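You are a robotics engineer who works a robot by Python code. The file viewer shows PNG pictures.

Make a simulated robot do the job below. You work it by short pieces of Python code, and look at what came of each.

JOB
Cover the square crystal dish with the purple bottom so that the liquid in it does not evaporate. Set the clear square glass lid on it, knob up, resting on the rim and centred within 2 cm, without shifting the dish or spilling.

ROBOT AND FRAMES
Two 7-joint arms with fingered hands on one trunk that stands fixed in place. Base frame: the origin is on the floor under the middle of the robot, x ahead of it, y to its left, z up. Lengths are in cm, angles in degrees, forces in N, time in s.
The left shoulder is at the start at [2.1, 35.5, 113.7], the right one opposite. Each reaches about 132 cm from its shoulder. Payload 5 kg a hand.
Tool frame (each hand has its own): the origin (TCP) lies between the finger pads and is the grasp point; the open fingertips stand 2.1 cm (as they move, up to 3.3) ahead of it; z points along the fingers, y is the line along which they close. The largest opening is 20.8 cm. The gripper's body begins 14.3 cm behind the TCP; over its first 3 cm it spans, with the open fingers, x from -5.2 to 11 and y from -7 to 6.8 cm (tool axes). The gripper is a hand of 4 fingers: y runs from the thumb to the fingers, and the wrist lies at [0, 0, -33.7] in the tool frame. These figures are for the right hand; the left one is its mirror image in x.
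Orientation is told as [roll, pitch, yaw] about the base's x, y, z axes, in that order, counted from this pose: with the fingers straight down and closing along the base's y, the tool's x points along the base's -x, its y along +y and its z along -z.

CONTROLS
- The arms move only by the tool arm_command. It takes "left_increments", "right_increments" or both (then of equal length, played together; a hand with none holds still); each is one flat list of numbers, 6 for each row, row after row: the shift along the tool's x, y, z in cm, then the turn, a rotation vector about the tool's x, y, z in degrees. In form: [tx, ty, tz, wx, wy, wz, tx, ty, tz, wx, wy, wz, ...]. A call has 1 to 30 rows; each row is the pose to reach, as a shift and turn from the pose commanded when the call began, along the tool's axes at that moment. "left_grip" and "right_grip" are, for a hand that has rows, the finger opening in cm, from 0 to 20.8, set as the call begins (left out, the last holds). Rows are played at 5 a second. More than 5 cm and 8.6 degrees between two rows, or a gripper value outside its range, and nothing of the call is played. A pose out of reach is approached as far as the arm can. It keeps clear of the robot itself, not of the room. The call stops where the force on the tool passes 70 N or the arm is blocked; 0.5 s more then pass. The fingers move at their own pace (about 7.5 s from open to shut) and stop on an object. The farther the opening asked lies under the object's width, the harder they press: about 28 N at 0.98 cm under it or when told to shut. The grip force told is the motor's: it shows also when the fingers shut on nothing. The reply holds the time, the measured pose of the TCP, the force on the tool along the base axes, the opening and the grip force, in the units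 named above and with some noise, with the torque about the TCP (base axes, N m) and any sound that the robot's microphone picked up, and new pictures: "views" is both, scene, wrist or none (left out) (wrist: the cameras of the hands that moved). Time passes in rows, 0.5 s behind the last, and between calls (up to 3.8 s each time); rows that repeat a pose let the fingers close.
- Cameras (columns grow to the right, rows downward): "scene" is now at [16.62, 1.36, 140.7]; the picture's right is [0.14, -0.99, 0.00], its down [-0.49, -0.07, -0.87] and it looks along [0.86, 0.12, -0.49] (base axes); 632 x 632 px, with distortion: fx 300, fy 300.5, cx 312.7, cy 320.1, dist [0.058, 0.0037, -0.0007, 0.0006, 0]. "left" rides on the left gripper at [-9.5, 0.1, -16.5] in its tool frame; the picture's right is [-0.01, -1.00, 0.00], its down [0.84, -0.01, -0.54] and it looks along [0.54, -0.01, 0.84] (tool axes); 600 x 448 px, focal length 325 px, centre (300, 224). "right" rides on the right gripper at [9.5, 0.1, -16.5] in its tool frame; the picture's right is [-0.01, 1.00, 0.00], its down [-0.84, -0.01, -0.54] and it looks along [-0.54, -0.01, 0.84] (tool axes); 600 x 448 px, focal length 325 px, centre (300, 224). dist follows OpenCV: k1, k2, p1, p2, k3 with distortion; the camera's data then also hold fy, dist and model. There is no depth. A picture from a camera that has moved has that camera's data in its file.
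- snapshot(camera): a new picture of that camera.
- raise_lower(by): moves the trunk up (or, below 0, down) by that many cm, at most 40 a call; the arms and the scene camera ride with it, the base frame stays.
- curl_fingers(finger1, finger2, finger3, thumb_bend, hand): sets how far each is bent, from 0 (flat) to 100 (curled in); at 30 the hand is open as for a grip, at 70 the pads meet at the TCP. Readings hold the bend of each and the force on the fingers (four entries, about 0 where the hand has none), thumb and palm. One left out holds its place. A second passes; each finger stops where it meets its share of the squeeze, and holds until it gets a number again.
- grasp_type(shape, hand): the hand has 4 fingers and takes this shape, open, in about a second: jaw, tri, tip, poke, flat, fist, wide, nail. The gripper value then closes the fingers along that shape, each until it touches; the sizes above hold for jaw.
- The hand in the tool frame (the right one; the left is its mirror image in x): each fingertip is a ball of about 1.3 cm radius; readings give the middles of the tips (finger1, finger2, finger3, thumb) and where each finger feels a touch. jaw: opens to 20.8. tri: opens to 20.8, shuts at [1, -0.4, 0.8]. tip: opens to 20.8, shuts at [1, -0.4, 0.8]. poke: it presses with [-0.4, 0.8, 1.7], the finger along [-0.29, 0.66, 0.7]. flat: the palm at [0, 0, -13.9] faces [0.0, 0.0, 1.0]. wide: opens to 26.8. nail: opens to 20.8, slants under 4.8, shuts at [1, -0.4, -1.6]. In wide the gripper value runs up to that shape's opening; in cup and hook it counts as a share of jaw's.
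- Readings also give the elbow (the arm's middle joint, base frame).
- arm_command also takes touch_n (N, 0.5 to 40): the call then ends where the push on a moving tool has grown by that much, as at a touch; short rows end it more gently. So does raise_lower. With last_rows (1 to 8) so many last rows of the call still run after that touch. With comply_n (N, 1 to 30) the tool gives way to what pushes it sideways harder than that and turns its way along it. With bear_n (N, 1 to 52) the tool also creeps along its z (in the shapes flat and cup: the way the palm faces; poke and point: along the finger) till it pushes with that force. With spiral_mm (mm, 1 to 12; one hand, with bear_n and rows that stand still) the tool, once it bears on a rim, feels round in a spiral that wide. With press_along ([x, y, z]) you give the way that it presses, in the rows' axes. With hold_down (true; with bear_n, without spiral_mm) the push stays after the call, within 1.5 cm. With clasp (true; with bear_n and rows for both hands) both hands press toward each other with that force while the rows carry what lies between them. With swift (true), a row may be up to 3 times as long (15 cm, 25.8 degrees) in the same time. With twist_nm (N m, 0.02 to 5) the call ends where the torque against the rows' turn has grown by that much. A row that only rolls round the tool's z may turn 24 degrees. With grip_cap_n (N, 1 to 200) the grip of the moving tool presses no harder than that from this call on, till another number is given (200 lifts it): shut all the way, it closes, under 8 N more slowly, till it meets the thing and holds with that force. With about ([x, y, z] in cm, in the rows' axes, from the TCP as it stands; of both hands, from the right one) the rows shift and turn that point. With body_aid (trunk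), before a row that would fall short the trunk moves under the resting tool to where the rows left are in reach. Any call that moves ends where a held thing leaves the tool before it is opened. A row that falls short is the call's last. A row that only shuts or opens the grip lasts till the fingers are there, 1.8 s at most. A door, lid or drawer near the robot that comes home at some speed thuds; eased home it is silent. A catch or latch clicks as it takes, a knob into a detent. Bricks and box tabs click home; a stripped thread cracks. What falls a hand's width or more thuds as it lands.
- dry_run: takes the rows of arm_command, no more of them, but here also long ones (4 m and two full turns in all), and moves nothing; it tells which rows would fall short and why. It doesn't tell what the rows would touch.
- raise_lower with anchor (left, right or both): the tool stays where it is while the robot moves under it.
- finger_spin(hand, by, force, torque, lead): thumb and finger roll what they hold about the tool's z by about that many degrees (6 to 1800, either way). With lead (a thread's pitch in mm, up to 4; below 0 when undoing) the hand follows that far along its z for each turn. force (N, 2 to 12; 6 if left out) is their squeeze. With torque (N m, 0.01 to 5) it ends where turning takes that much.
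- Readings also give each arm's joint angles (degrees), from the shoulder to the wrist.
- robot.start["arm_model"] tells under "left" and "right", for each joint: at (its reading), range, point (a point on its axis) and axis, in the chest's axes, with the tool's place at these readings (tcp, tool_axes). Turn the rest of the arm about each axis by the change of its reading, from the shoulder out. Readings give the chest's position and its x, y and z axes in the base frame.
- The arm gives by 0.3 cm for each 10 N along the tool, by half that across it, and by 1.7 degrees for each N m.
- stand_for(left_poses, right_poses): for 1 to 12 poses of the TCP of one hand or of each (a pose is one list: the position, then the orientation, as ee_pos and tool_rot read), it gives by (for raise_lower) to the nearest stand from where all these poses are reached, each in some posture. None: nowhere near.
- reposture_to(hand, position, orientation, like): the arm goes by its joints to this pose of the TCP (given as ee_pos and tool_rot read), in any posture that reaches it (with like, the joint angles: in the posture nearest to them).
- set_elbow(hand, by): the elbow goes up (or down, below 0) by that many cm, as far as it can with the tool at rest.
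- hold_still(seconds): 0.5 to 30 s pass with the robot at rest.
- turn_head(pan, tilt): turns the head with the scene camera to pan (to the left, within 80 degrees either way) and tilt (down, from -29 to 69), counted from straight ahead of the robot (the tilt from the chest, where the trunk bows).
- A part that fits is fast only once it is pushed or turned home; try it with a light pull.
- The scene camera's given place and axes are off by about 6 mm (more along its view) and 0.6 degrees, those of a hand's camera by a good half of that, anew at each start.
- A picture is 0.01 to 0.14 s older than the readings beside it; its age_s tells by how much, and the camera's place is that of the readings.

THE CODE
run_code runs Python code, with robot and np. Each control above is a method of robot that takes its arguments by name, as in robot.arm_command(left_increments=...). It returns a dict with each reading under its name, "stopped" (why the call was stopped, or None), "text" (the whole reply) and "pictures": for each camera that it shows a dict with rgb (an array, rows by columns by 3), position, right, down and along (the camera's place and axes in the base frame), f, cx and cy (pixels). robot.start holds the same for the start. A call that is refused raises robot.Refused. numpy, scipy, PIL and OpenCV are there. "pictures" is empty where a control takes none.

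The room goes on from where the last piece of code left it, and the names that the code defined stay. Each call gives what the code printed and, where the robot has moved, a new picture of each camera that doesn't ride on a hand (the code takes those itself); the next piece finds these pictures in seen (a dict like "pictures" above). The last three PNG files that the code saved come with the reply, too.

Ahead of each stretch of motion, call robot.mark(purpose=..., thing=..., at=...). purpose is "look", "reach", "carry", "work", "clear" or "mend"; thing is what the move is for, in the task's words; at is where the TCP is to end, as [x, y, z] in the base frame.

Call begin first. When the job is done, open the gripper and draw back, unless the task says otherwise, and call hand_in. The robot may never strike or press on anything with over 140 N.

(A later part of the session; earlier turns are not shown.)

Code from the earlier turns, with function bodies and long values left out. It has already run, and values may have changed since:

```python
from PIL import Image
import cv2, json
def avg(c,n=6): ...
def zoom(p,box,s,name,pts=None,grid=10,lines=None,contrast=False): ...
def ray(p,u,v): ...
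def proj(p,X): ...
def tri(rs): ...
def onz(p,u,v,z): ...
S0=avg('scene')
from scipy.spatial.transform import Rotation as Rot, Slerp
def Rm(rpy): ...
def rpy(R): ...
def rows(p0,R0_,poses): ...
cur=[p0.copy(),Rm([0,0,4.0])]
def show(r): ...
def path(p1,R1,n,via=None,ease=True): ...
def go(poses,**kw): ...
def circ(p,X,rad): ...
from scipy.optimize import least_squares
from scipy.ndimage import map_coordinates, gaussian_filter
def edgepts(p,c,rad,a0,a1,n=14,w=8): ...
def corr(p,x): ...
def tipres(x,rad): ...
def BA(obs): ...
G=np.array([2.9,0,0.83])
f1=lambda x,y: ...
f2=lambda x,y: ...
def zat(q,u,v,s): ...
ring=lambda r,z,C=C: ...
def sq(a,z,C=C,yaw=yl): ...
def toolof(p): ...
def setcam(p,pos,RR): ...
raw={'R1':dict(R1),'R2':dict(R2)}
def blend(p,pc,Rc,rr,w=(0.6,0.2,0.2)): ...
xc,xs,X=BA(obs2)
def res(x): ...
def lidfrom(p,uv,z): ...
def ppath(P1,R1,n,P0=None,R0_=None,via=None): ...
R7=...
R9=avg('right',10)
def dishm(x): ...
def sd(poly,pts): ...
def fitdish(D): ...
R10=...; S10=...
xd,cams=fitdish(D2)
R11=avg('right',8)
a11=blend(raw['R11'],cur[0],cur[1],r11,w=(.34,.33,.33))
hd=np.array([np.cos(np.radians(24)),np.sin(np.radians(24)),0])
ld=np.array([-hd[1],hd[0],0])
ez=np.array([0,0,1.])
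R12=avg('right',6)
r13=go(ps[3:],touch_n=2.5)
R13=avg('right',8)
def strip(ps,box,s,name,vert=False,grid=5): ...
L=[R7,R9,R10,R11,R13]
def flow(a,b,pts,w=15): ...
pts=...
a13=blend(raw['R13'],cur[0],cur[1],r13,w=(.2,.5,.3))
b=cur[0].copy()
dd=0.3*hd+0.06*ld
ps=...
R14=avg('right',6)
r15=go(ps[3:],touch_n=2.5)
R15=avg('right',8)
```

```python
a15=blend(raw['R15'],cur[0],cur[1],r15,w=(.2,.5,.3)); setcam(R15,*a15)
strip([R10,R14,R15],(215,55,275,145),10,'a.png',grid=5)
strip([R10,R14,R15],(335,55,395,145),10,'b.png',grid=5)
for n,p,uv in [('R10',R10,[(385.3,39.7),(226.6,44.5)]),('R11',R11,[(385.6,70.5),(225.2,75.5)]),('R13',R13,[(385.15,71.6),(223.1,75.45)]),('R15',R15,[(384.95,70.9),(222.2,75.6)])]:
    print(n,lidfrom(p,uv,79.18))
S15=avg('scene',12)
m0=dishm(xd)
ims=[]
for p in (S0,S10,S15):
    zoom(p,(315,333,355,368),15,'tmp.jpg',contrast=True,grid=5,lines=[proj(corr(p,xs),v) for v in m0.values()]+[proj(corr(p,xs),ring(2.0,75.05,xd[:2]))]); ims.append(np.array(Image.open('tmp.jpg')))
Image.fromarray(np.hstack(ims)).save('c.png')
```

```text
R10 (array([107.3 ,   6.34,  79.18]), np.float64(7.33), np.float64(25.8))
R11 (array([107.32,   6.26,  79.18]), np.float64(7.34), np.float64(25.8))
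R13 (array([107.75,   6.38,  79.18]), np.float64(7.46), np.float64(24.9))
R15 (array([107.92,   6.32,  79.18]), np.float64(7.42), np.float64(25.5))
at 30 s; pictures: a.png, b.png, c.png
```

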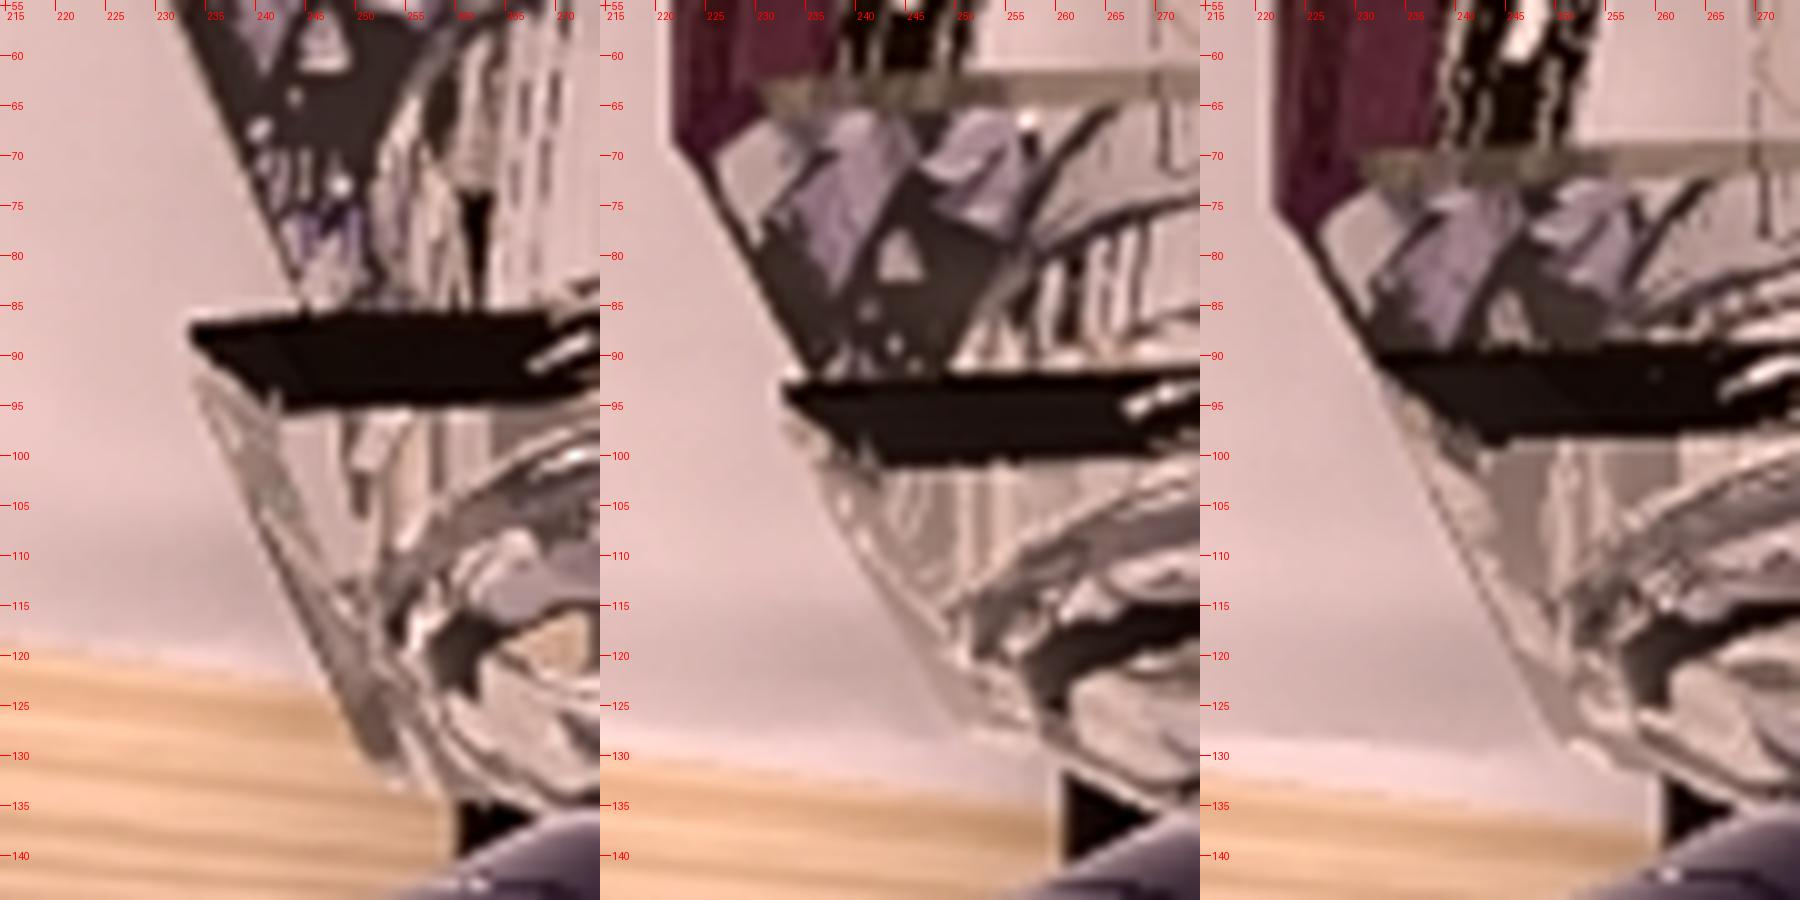

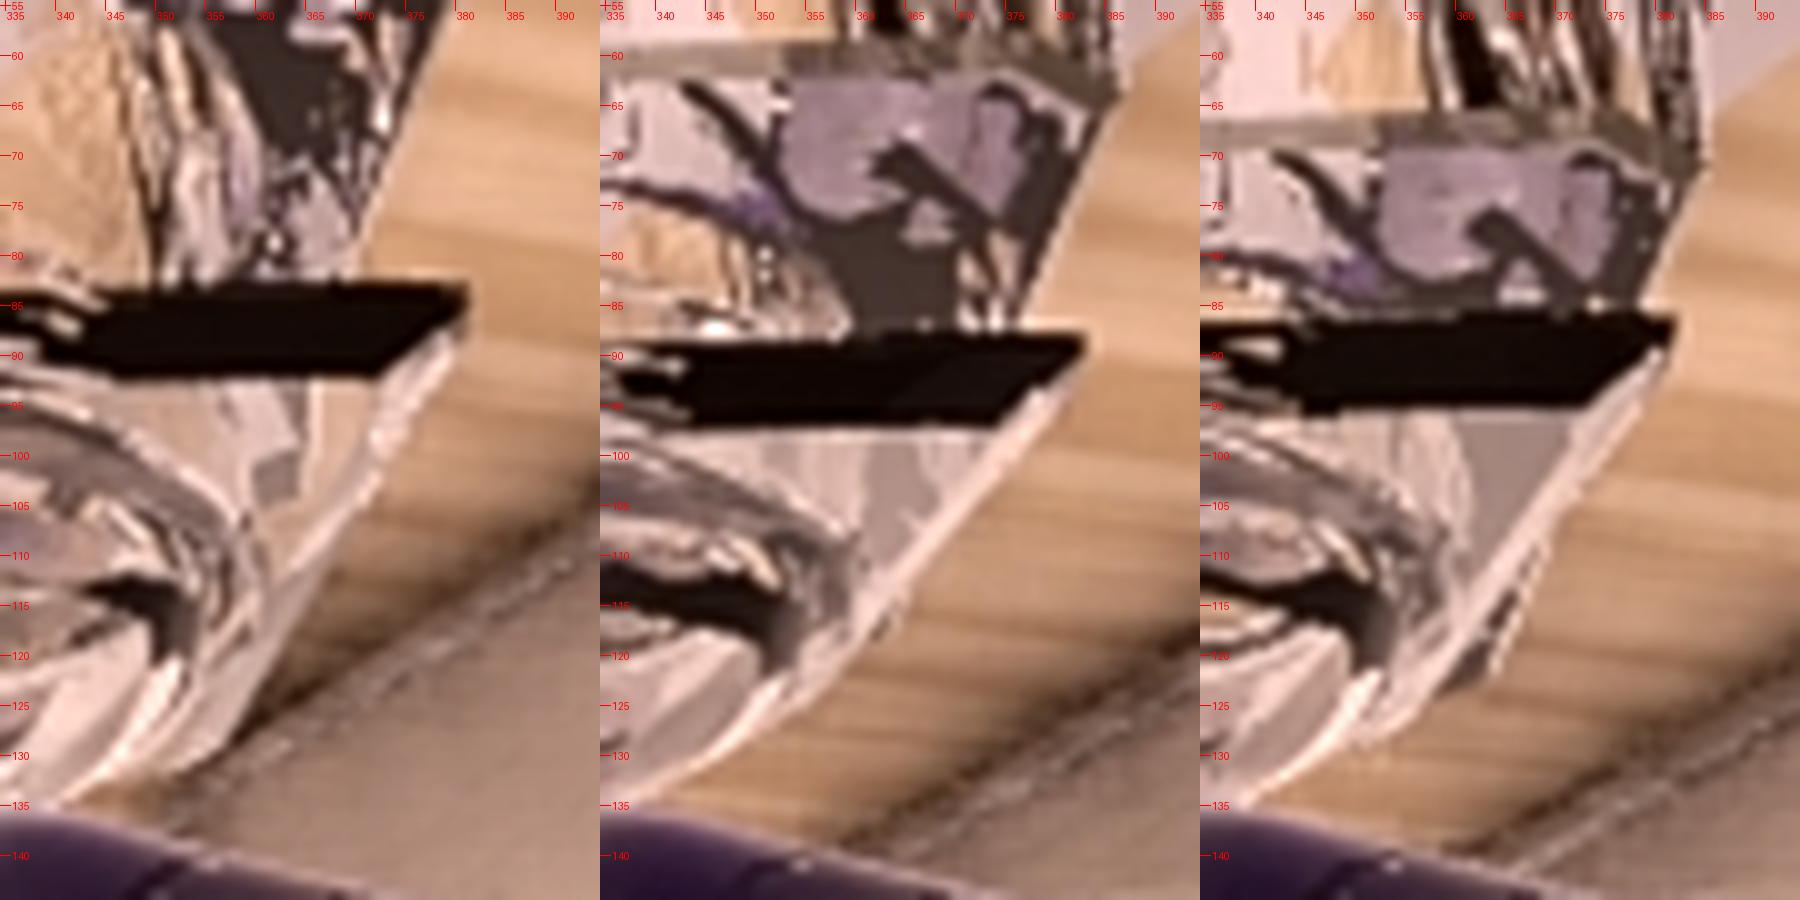

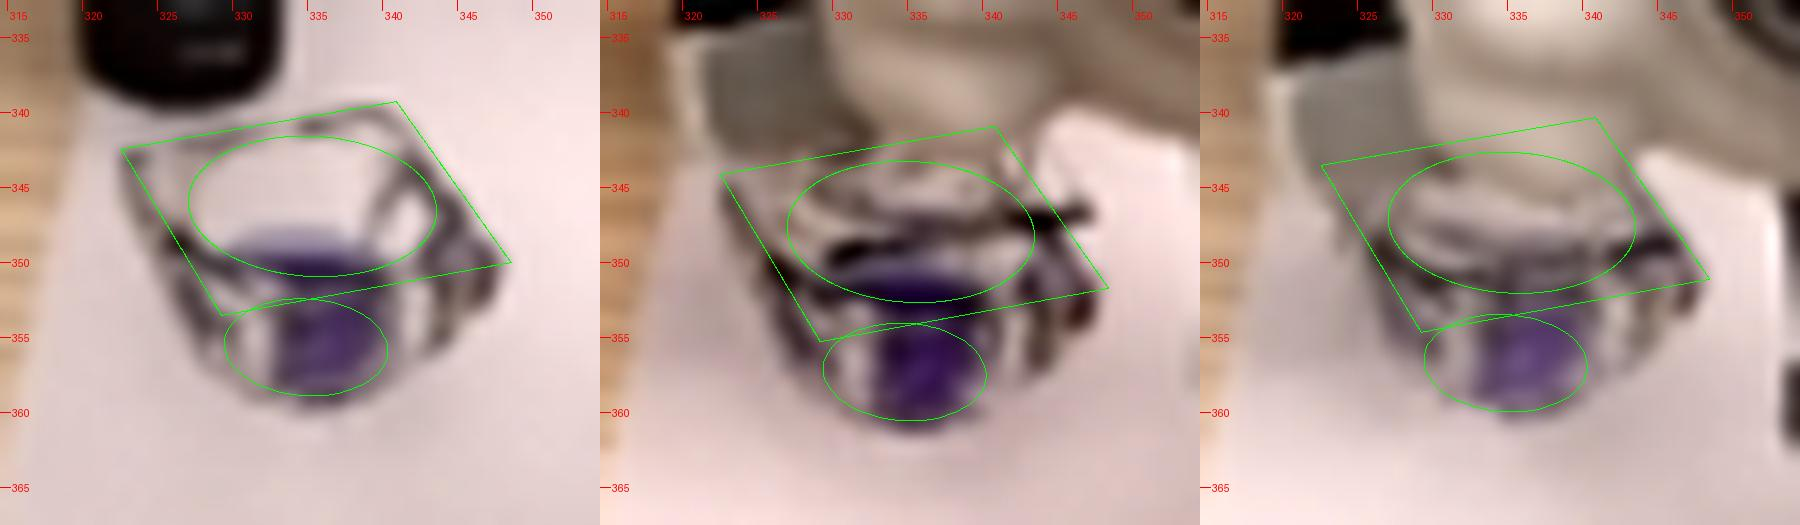

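```python
def hedge(p,a,b,sign,w=2.5,n=None):
    g=gaussian_filter(p['rgb'].astype(float).mean(2),0.5); out=[]
    for v in np.arange(np.ceil(a[1]),b[1]+.01):
        u0=a[0]+(b[0]-a[0])*(v-a[1])/(b[1]-a[1]); u=np.arange(u0-w,u0+w,0.05)
        pr=map_coordinates(g,[np.full_like(u,v),u],order=3); out.append((u[np.argmax(sign*np.gradient(pr))],v))
    return np.array(out)
def vedge(p,a,b,sign,w=1.8):
    g=gaussian_filter(p['rgb'].astype(float).mean(2),0.5); out=[]
    for u in np.arange(np.ceil(a[0]),b[0]+.01):
        v0=a[1]+(b[1]-a[1])*(u-a[0])/(b[0]-a[0]); v=np.arange(v0-w,v0+w,0.05)
        pr=map_coordinates(g,[v,np.full_like(v,u)],order=3); out.append((u,v[np.argmax(sign*np.gradient(pr))]))
    return np.array(out)
def lres(q,A,Bp,pts):
    a,b=proj(q,np.array([A,Bp])); d=(b-a)/np.linalg.norm(b-a); e=np.array(pts)-a; return d[0]*e[:,1]-d[1]*e[:,0]
def fitsq(p,segs,x0,prior):
    q=corr(p,xc)
    def W(x,P): return x[:3]+Rot.from_euler('xyz',x[3:6],degrees=True).apply(P)
    s=least_squares(lambda x:np.concatenate([lres(q,W(x,A),W(x,Bp),pts) for A,Bp,pts in segs]+[x[3:5]*prior]),x0,loss='soft_l1',f_scale=0.4)
    return s.x,[proj(q,np.array([W(s.x,A),W(s.x,Bp)])) for A,Bp,_ in segs],np.vstack([s_[2] for s_ in segs])
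A_=3.65
def dishsegs(p,L,Rr,N,VL):
    return [([-3.2,-A_,0],[3.2,-A_,0],hedge(p,*L,-1)),([-3.2,A_,0],[3.2,A_,0],np.vstack([hedge(p,*k,1) for k in Rr])),([-A_,-3.2,0],[-A_,3.2,0],np.vstack([vedge(p,*k,-1) for k in N])),([-3.22,-A_,-1],[-3.22,-A_,0],hedge(p,*VL,-1))]
x0=np.array([107,6.1,79.2,0,0,25.])
f10=fitsq(R10,dishsegs(R10,((228,47),(244,84)),[((384,43),(369.5,80))],[((258,36.6),(271,36.3)),((338,34.7),(348,34.4))],((226.6,26),(226.6,42))),x0,0.3)
f11=fitsq(R11,dishsegs(R11,((226.5,77),(233.5,88)),[((384.7,73),(379,85)),((368,111),(363.8,120))],[((258,68.3),(271,68)),((338,66.2),(347,66))],((225.2,56),(225.2,73))),x0,0.3)
f15=fitsq(R15,dishsegs(R15,((223.3,77),(230.5,88)),[((384,73),(378.5,85)),((368.3,111),(364.5,120))],[((256,68.5),(269,68.2)),((337,66.4),(347,66.2))],((222,56),(222,73))),x0,0.3)
a_=3.35
ls=[([-a_,-a_,0],[-a_,a_,0],np.vstack([vedge(R15,(242,89.3),(246,89.2),-1),vedge(R15,(372,85.8),(381,85.6),-1)])),
([-a_,-a_,0.15],[a_,-a_,0.15],np.array([(231.5,93),(236.5,102),(241,111),(246,120),(250.3,128)])),
([-a_,a_,0.15],[a_,a_,0.15],np.array([(382,89),(376.5,97),(370.5,105.5),(363,115.5),(358.5,121.5),(355.5,126)])),
([-a_,a_,0],[-a_,a_,.15],np.array([(382.2,86.5),(382.2,87.5),(382.2,88)])),([-a_,-a_,0],[-a_,-a_,.15],np.array([(231.7,90),(231.7,91),(231.7,92)]))]
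fl=fitsq(R15,ls,x0+[0,0,.6,0,0,0],0.0)
for n,f_ in [('d10',f10),('d11',f11),('d15',f15),('lid15',fl)]: print(n,f_[0].round(2))
d=fl[0][:3]-f15[0][:3]; print('lid-dish',np.round([d@hd,d@ld,d[2]],2))
zoom(R15,(210,45,400,170),7,'a.png',contrast=True,lines=f15[1]+fl[1])
zoom(R15,(210,45,400,170),7,'b.png',contrast=True,pts=np.vstack([f15[2],fl[2]]))
```

```text
d10 [1.0683e+02 6.1100e+00 7.9150e+01 5.0000e-02 6.0000e-01 2.5490e+01]
d11 [ 1.0679e+02  6.0300e+00  7.9130e+01 -3.0000e-02  9.3000e-01  2.6220e+01]
d15 [107.2    6.01  79.21   0.7    1.33  26.69]
lid15 [107.25   6.02  79.73  -1.26   4.82  22.53]
lid-dish [ 0.05 -0.02  0.53]
at 30 s; pictures: a.png, b.png
```

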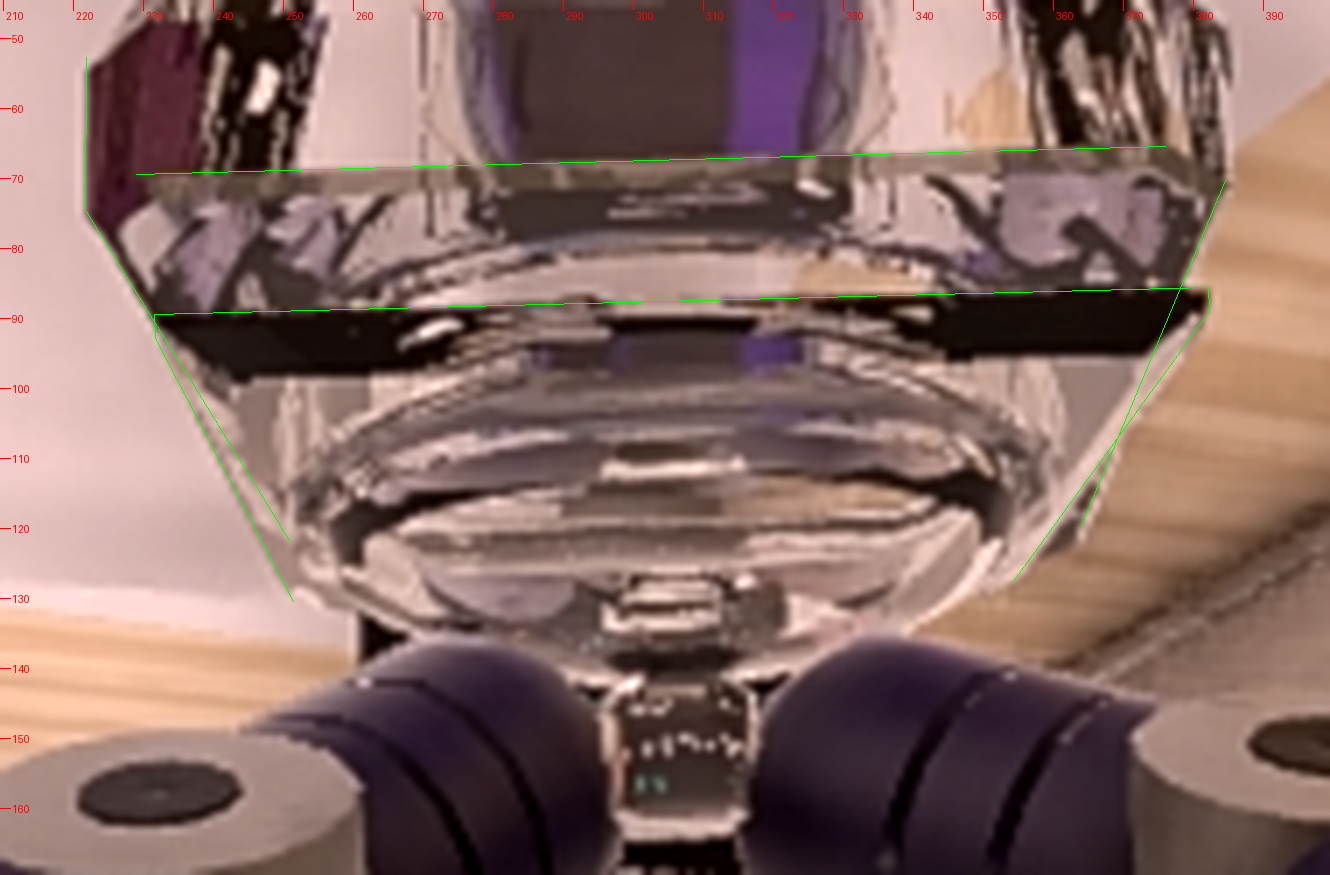

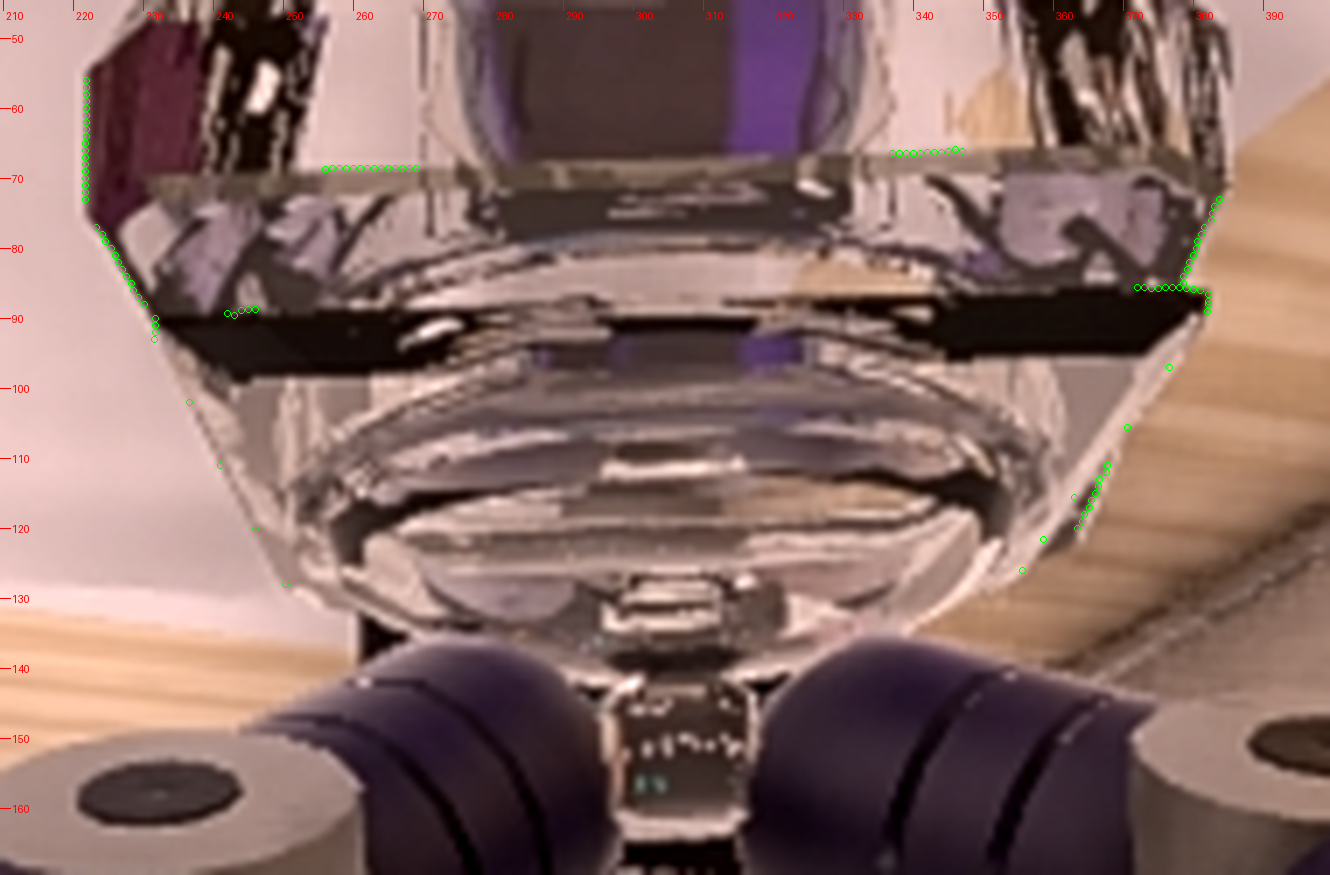

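```python
cur[0],cur[1]=a15[0].copy(),Rm([0,-55,23.7])
Pn=cur[0]+cur[1]@G
Rn=Rm([0,-55,27.0])
ps=[(cur[0]+0.3*ez,cur[1]),(cur[0]+0.65*ez,cur[1])]+ppath(Pn+[0,0,0.95],Rn,3,P0=Pn+0.75*ez)
robot.mark(purpose='mend',thing='clear square glass lid',at=ps[-1][0].round(1).tolist())
r16=go(ps)
R16=avg('right',10); raw['R16']=dict(R16)
a16=blend(raw['R16'],cur[0],cur[1],r16,w=(.34,.33,.33)); setcam(R16,*a16)
zoom(R16,(210,25,400,170),7,'a.png',contrast=True)
strip([R10,R16],(215,35,275,145),9,'b.png',grid=5)
strip([R10,R16],(335,35,395,145),9,'c.png',grid=5)
```

```text
stopped None
time: 31.1
right_ee_pos: [108.41, 6.65, 86.09]
right_tool_rot: [-0.1, -55.0, 27.0]
right_ft_force: [0.8, -0.7, -1.2]
right_torque: [0.06, 0.0, 0.07]
right_opening: 0.4
right_finger_force: 3.3
right_shape: tip
right_bend: [68.0, 71.0, 70.0, 69.0]
right_finger forces: [3.7, 0.0, 0.0, 0.0, 3.5, 0.0]
right_fingertips: [[2.86, 1.68, 0.85], [-2.85, 1.13, 0.81], [-2.91, -1.15, 0.82], [2.98, -1.62, 0.78]]
right_touch: [[3.02, 0.69, 0.95], -, -, [2.99, -0.57, 0.83]]
right_joint angles: [86.6, 10.4, -94.7, 63.4, -127.1, 37.4, 136.1]
right_elbow: [52.77, -41.15, 110.74]
right joints allow a turn about the tool's z of: [80.0, -350.0]
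chest position: [0.14, 0.01, 114.06]
at 31 s; pictures: scene, a.png, b.png, c.png
```

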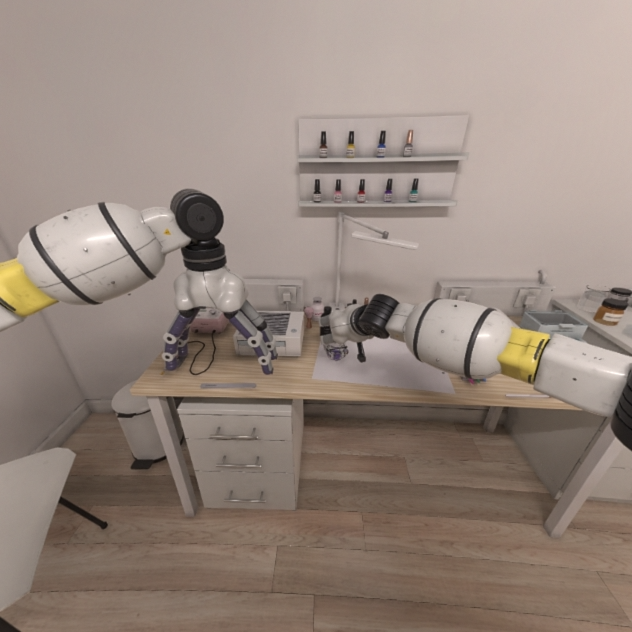

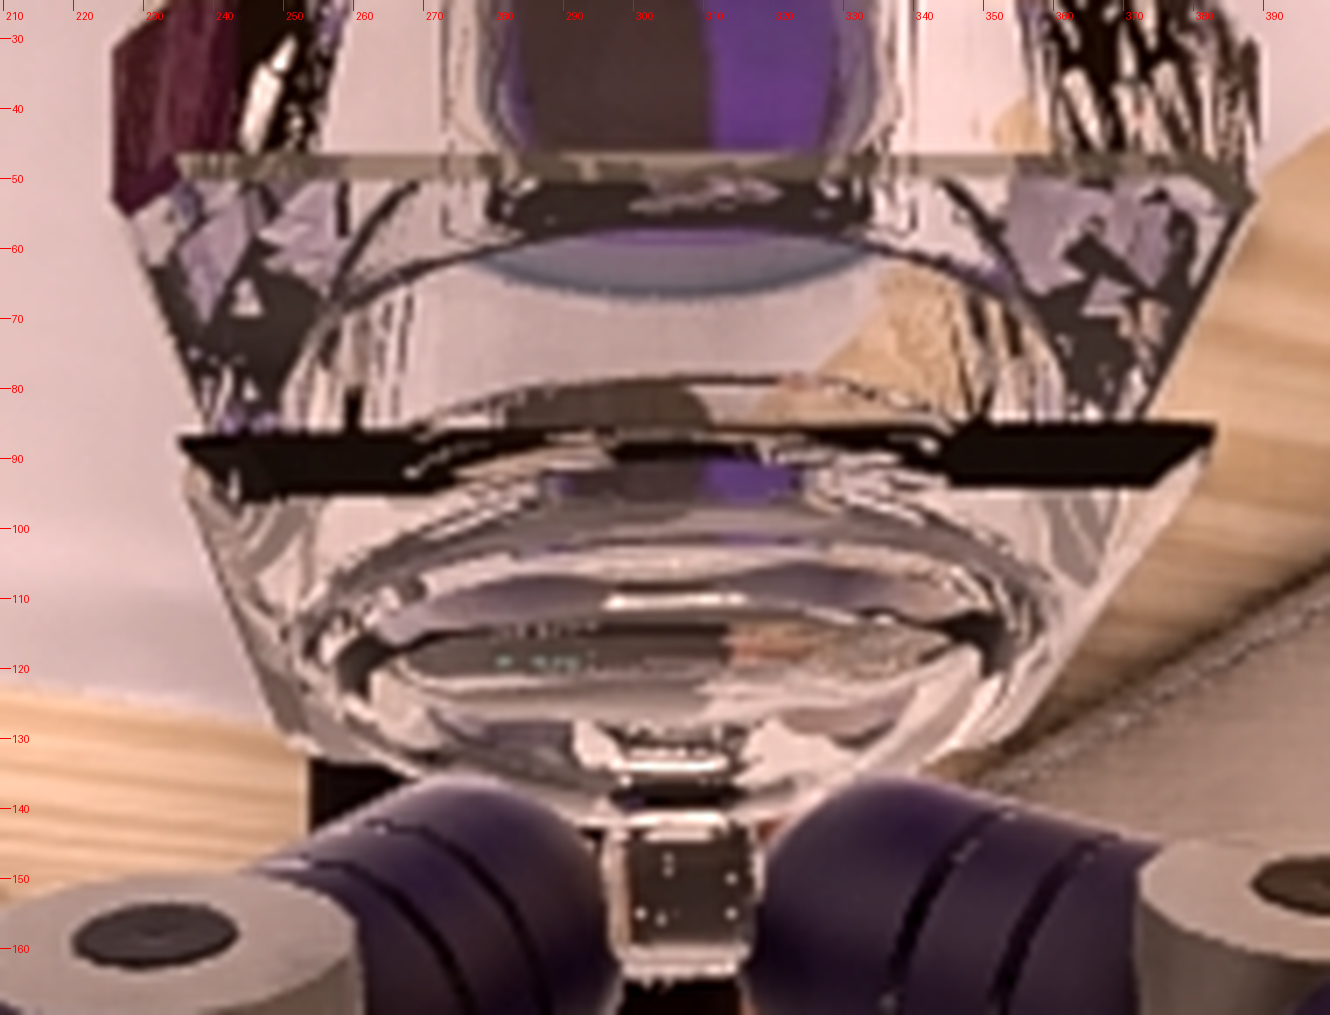

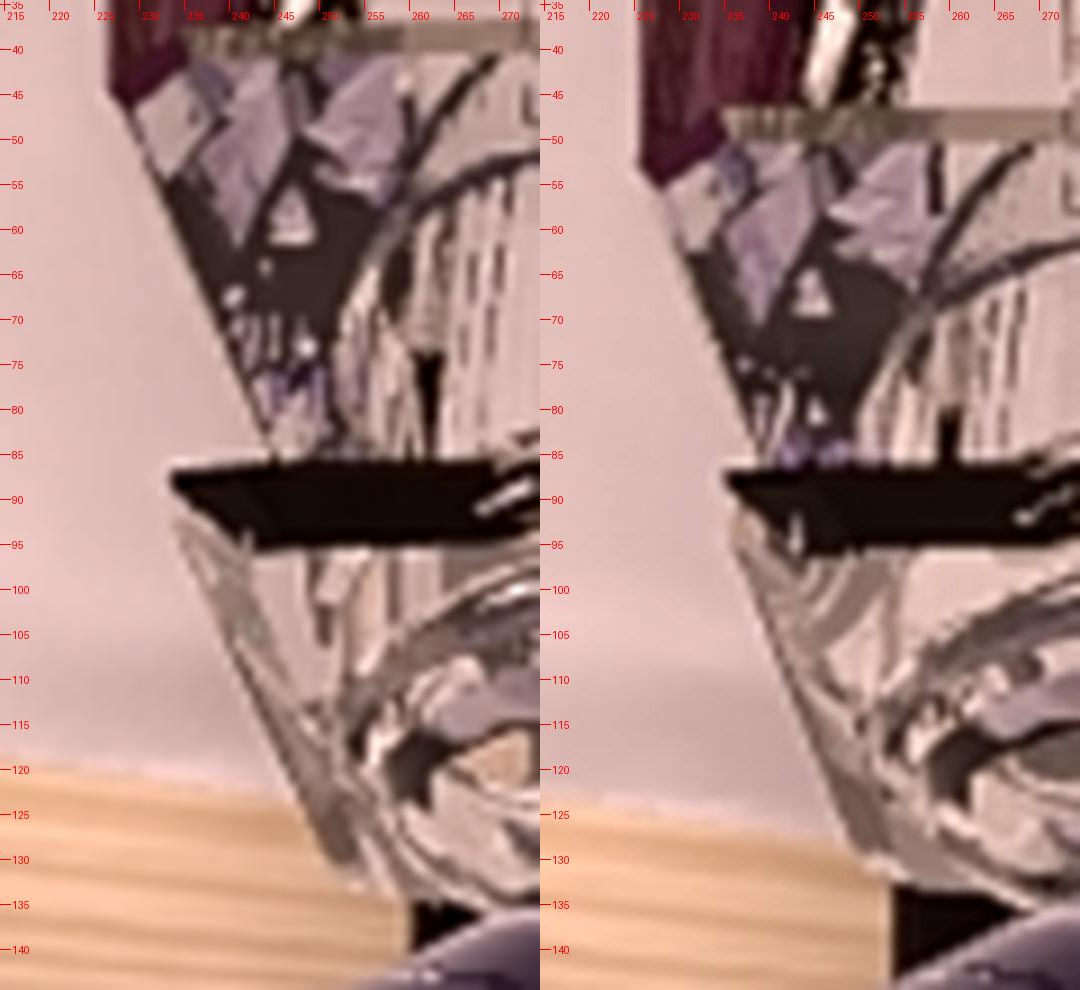

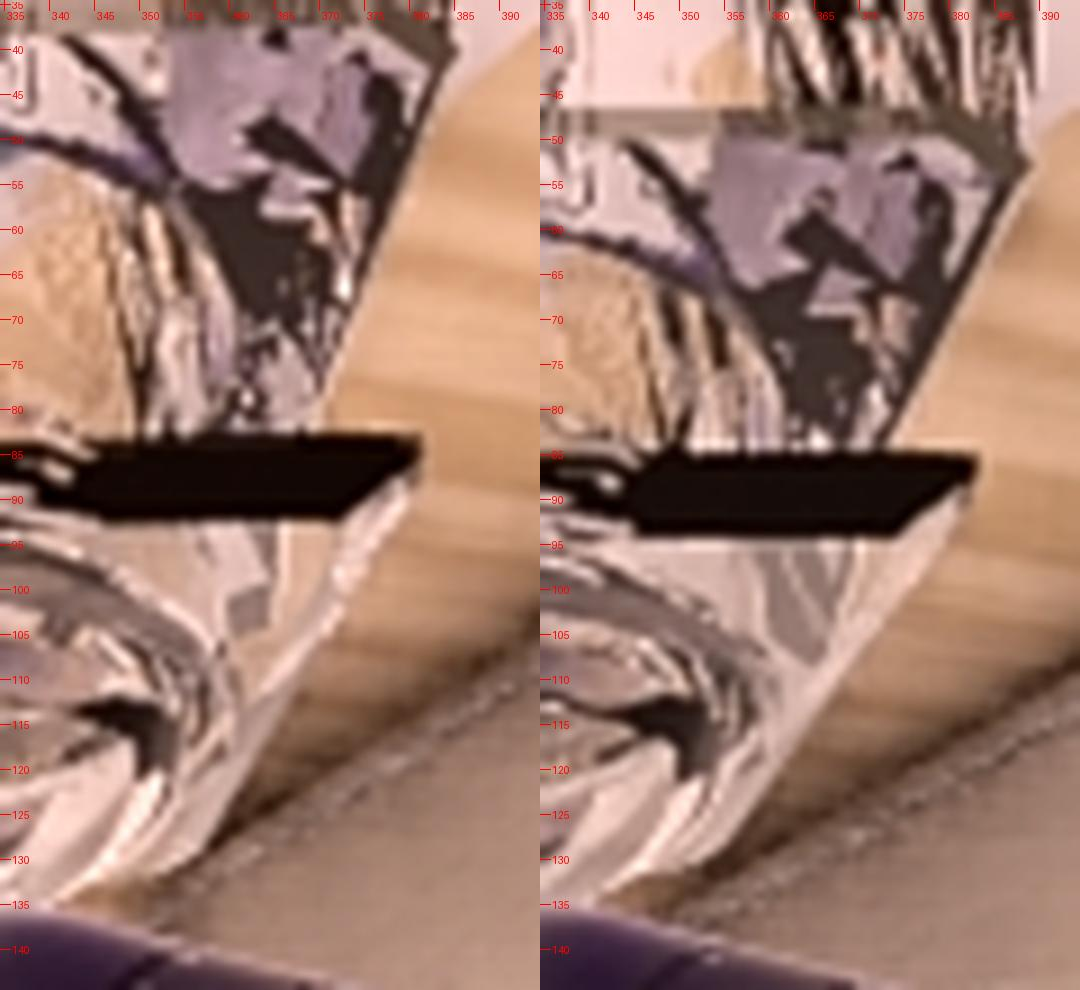

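```python
np.set_printoptions(suppress=True)
f16=fitsq(R16,dishsegs(R16,((227,56),(239,85)),[((387.5,55),(373,83))],[((260,46.5),(271,46.4)),((341,46.5),(350,46.5))],((225.5,34),(225.5,51))),x0,0.3)
def lidsegs(p,N,L,Rr,VL,VR):
    return [([-a_,-a_,0],[-a_,a_,0],np.vstack([vedge(p,*k,-1) for k in N])),([-a_,-a_,0.15],[a_,-a_,0.15],hedge(p,*L,-1,w=1.5)),([-a_,a_,0.15],[a_,a_,0.15],hedgeb(p,*Rr)),
    ([-a_,a_,0],[-a_,a_,.15],hedge(p,*VR,1)),([-a_,-a_,0],[-a_,-a_,.15],hedge(p,*VL,-1))]
def hedgeb(p,a,b):
    q=dict(p); q['rgb']=p['rgb'][...,2:3]; return hedge(q,a,b,-1,w=1.8)
l16=fitsq(R16,lidsegs(R16,[((236,86.7),(266,86.2)),((352,85.2),(382,84.8))],((236.3,95),(249,128)),((380,91),(355,128)),((235,87),(235,88)),((383,86),(383,87))),x0+[0,0,1.5,0,0,0],0)
l10=fitsq(R10,lidsegs(R10,[((235,86.5),(266,85.6)),((348,83.2),(380,82.7))],((235,94),(251.5,128)),((378,90),(358,126)),((233.4,87),(233.4,88)),((381.3,84),(381.3,85))),x0+[0,0,2,0,0,0],0)
for n,fd,fl_ in [('10',f10,l10),('15',f15,fl),('16',f16,l16)]:
    pb=fl_[0][:3]+Rot.from_euler('xyz',fl_[0][3:],degrees=True).apply([0,0,-.65]); d=pb-fd[0][:3]
    print(n,'dish',fd[0].round(2),'lid',fl_[0].round(2),'plug-dish',np.round([d@hd,d@ld,d[2]],2))
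zoom(R16,(210,25,400,170),7,'a.png',contrast=True,lines=f16[1]+l16[1]+[proj(corr(R16,xc),ring(2.98,f16[0][2]+.1,f16[0][:2]))],pts=np.vstack([f16[2],l16[2]])[::3])
```

```text
10 dish [106.83   6.11  79.15   0.05   0.6   25.49] lid [106.66   5.96  81.31  -1.12   1.1   23.53] plug-dish [-0.23 -0.08  1.5 ]
15 dish [107.2    6.01  79.21   0.7    1.33  26.69] lid [107.25   6.02  79.73  -1.26   4.82  22.53] plug-dish [-0.01 -0.03 -0.12]
16 dish [107.14   5.99  79.25   0.4    0.6   26.48] lid [107.29   6.02  80.66  -1.26   2.22  24.37] plug-dish [ 0.12 -0.05  0.76]
at 31 s; pictures: a.png
```

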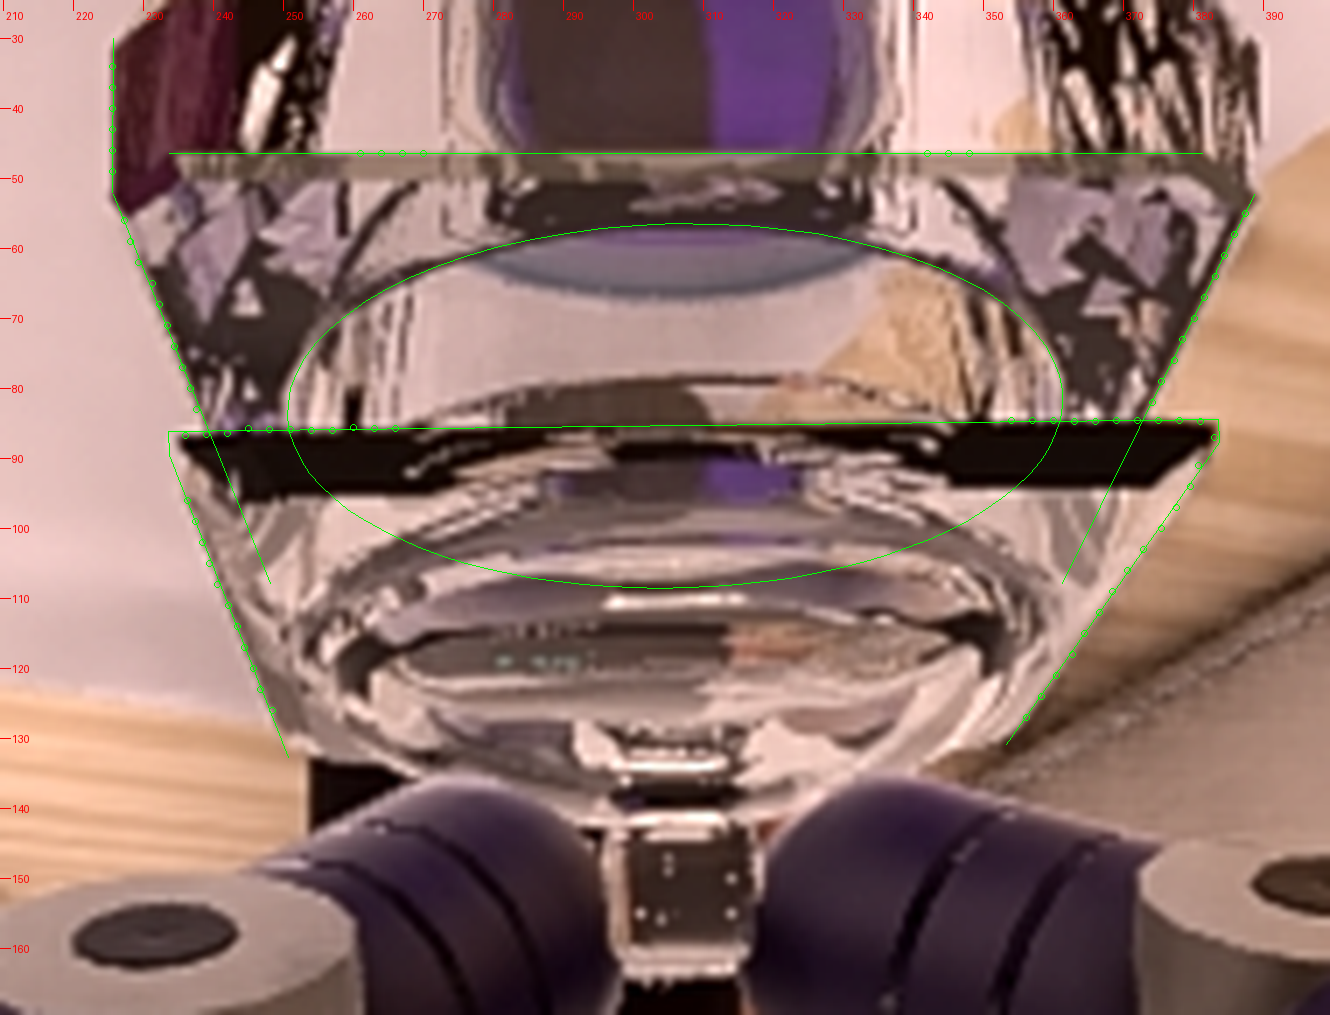

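```python
E=lambda x:Rot.from_euler('xyz',x,degrees=True).as_matrix()
dR=E(f16[0][3:])@E(l16[0][3:]).T
pb=l16[0][:3]+E(l16[0][3:])@[0,0,-.65]+(cur[0]-a16[0])
tp=pb+dR@(cur[0]-pb)+0.05*ld-0.02*hd-0.45*ez
robot.mark(purpose='carry',thing='clear square glass lid',at=(tp-0.9*ez).round(1).tolist())
r17=go(path(tp,dR@cur[1],4))
R17=avg('right',10); raw['R17']=dict(R17)
a17=blend(raw['R17'],cur[0],cur[1],r17,w=(.34,.33,.33)); setcam(R17,*a17)
zoom(R17,(210,35,400,170),7,'a.png',contrast=True)
```

```text
stopped None
time: 32.3
right_ee_pos: [108.25, 6.53, 85.74]
right_tool_rot: [2.6, -57.0, 26.9]
right_ft_force: [-0.4, -0.4, -1.0]
right_torque: [0.04, -0.01, 0.06]
right_opening: 0.44
right_finger_force: 3.2
right_shape: tip
right_bend: [68.0, 71.0, 70.0, 69.0]
right_finger forces: [3.7, 0.1, 0.0, 0.1, 3.6, 0.1]
right_fingertips: [[2.86, 1.68, 0.85], [-2.85, 1.13, 0.81], [-2.91, -1.15, 0.82], [2.98, -1.62, 0.78]]
right_touch: [[3.04, 0.69, 0.91], -, -, [3.04, -0.55, 0.88]]
right_joint angles: [85.5, 12.1, -94.2, 64.5, -127.5, 33.8, 135.3]
right_elbow: [52.57, -42.42, 109.52]
right joints allow a turn about the tool's z of: [80.0, -360.0]
chest position: [0.14, 0.0, 114.07]
at 32 s; pictures: scene, a.png
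```

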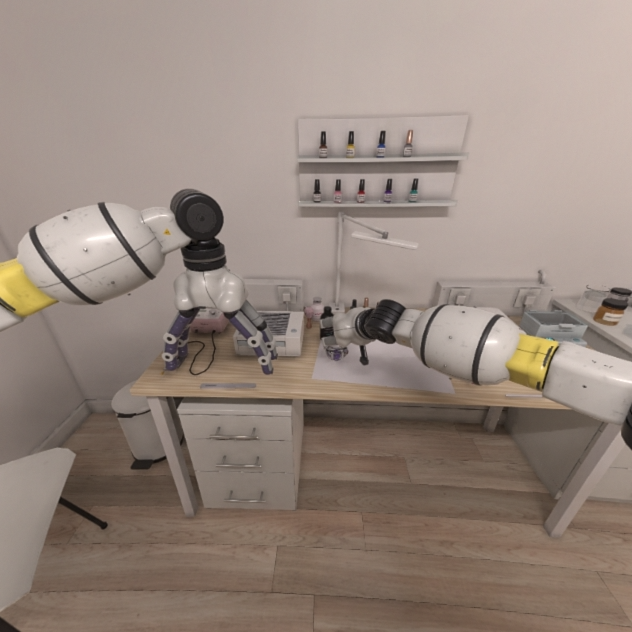

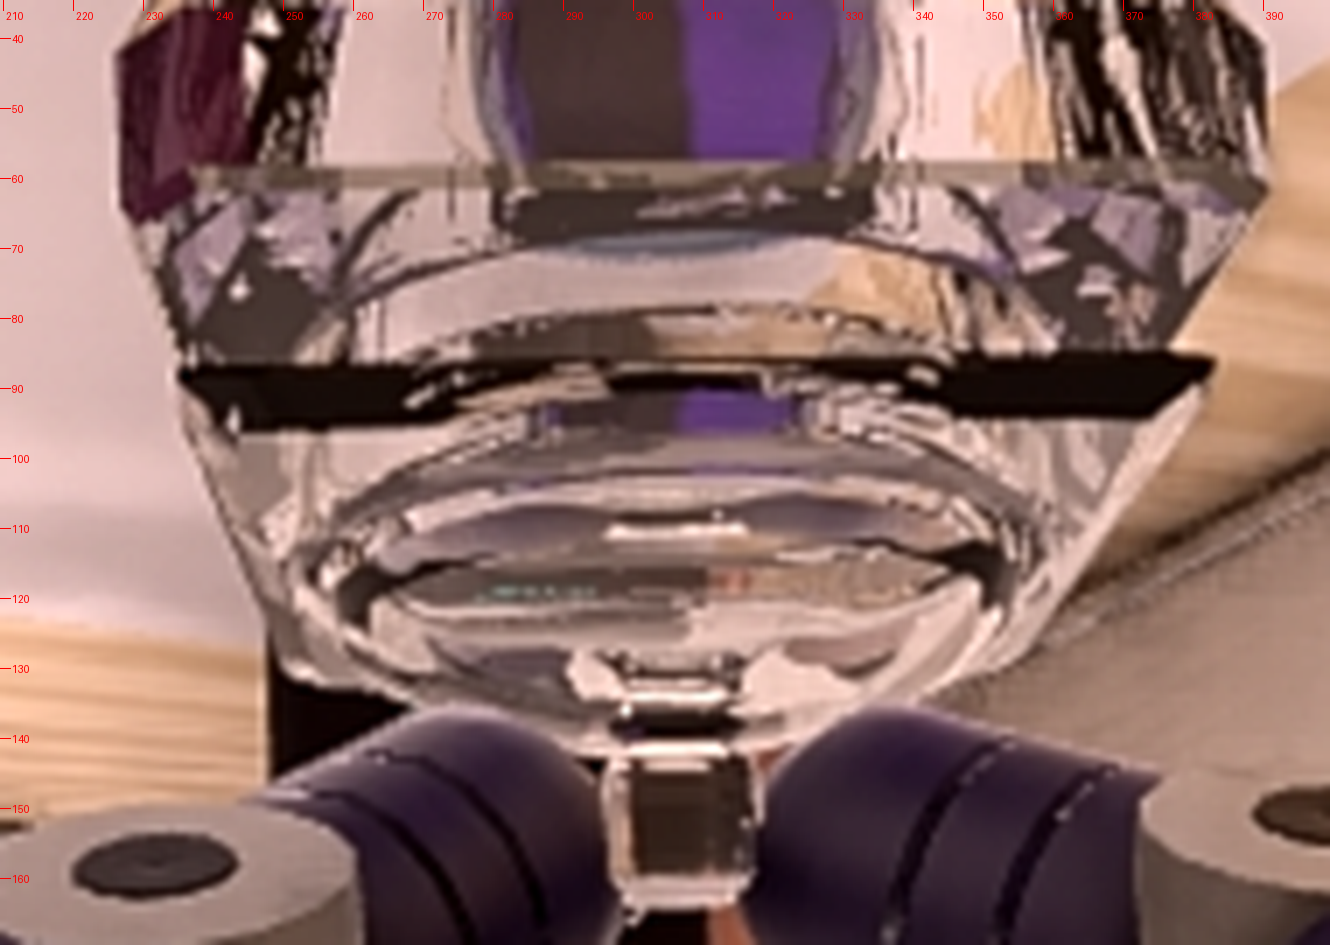

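```python
b=cur[0].copy(); dd=-0.12*hd
ps=[(b+dd*min(1,(i+1)/2)-z*ez,cur[1]) for i,z in enumerate((0.05,0.15,0.27,0.4,0.52,0.64,0.76,0.87,0.96,1.02))]
robot.mark(purpose='carry',thing='clear square glass lid',at=ps[-1][0].round(1).tolist())
r18=go(ps,touch_n=3)
R18=avg('right',10); raw['R18']=dict(R18)
a18=blend(raw['R18'],cur[0],cur[1],r18,w=(.2,.5,.3)); setcam(R18,*a18)
zoom(R18,(210,35,400,170),7,'a.png',contrast=True)
print(b,a17[0],a18[0])
```

```text
stopped stopped in row 6 (right hand): the force on the tool changed by as much as was asked; the commanded pose now lies on the row's line, as far along as the tool got
time: 34.1
right_ee_pos: [108.1, 6.43, 85.29]
right_tool_rot: [2.6, -56.7, 26.9]
right_ft_force: [-0.5, 0.0, -0.3]
right_torque: [-0.02, -0.03, 0.0]
right_opening: 0.45
right_finger_force: 3.1
right_shape: tip
right_bend: [68.0, 71.0, 70.0, 69.0]
right_finger forces: [3.6, 0.0, 0.0, 0.0, 3.5, 0.0]
right_fingertips: [[2.86, 1.68, 0.85], [-2.85, 1.13, 0.81], [-2.91, -1.15, 0.82], [2.98, -1.62, 0.78]]
right_touch: [[3.0, 0.72, 0.89], -, -, [3.02, -0.57, 0.87]]
right_joint angles: [85.1, 12.2, -94.0, 64.6, -127.9, 33.8, 135.4]
right_elbow: [52.56, -42.4, 109.52]
right joints allow a turn about the tool's z of: [80.0, -360.0]
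chest position: [0.13, 0.01, 114.06]
stopped in row 6 (right hand): the force on the tool changed by as much as was asked; the commanded pose now lies on the row's line, as far along as the tool got
[108.27836557   6.47362243  85.7863472 ] [108.28132058   6.50743224  85.78438001] [108.14960301   6.43614643  85.32097068]
at 34 s; pictures: scene, a.png
```

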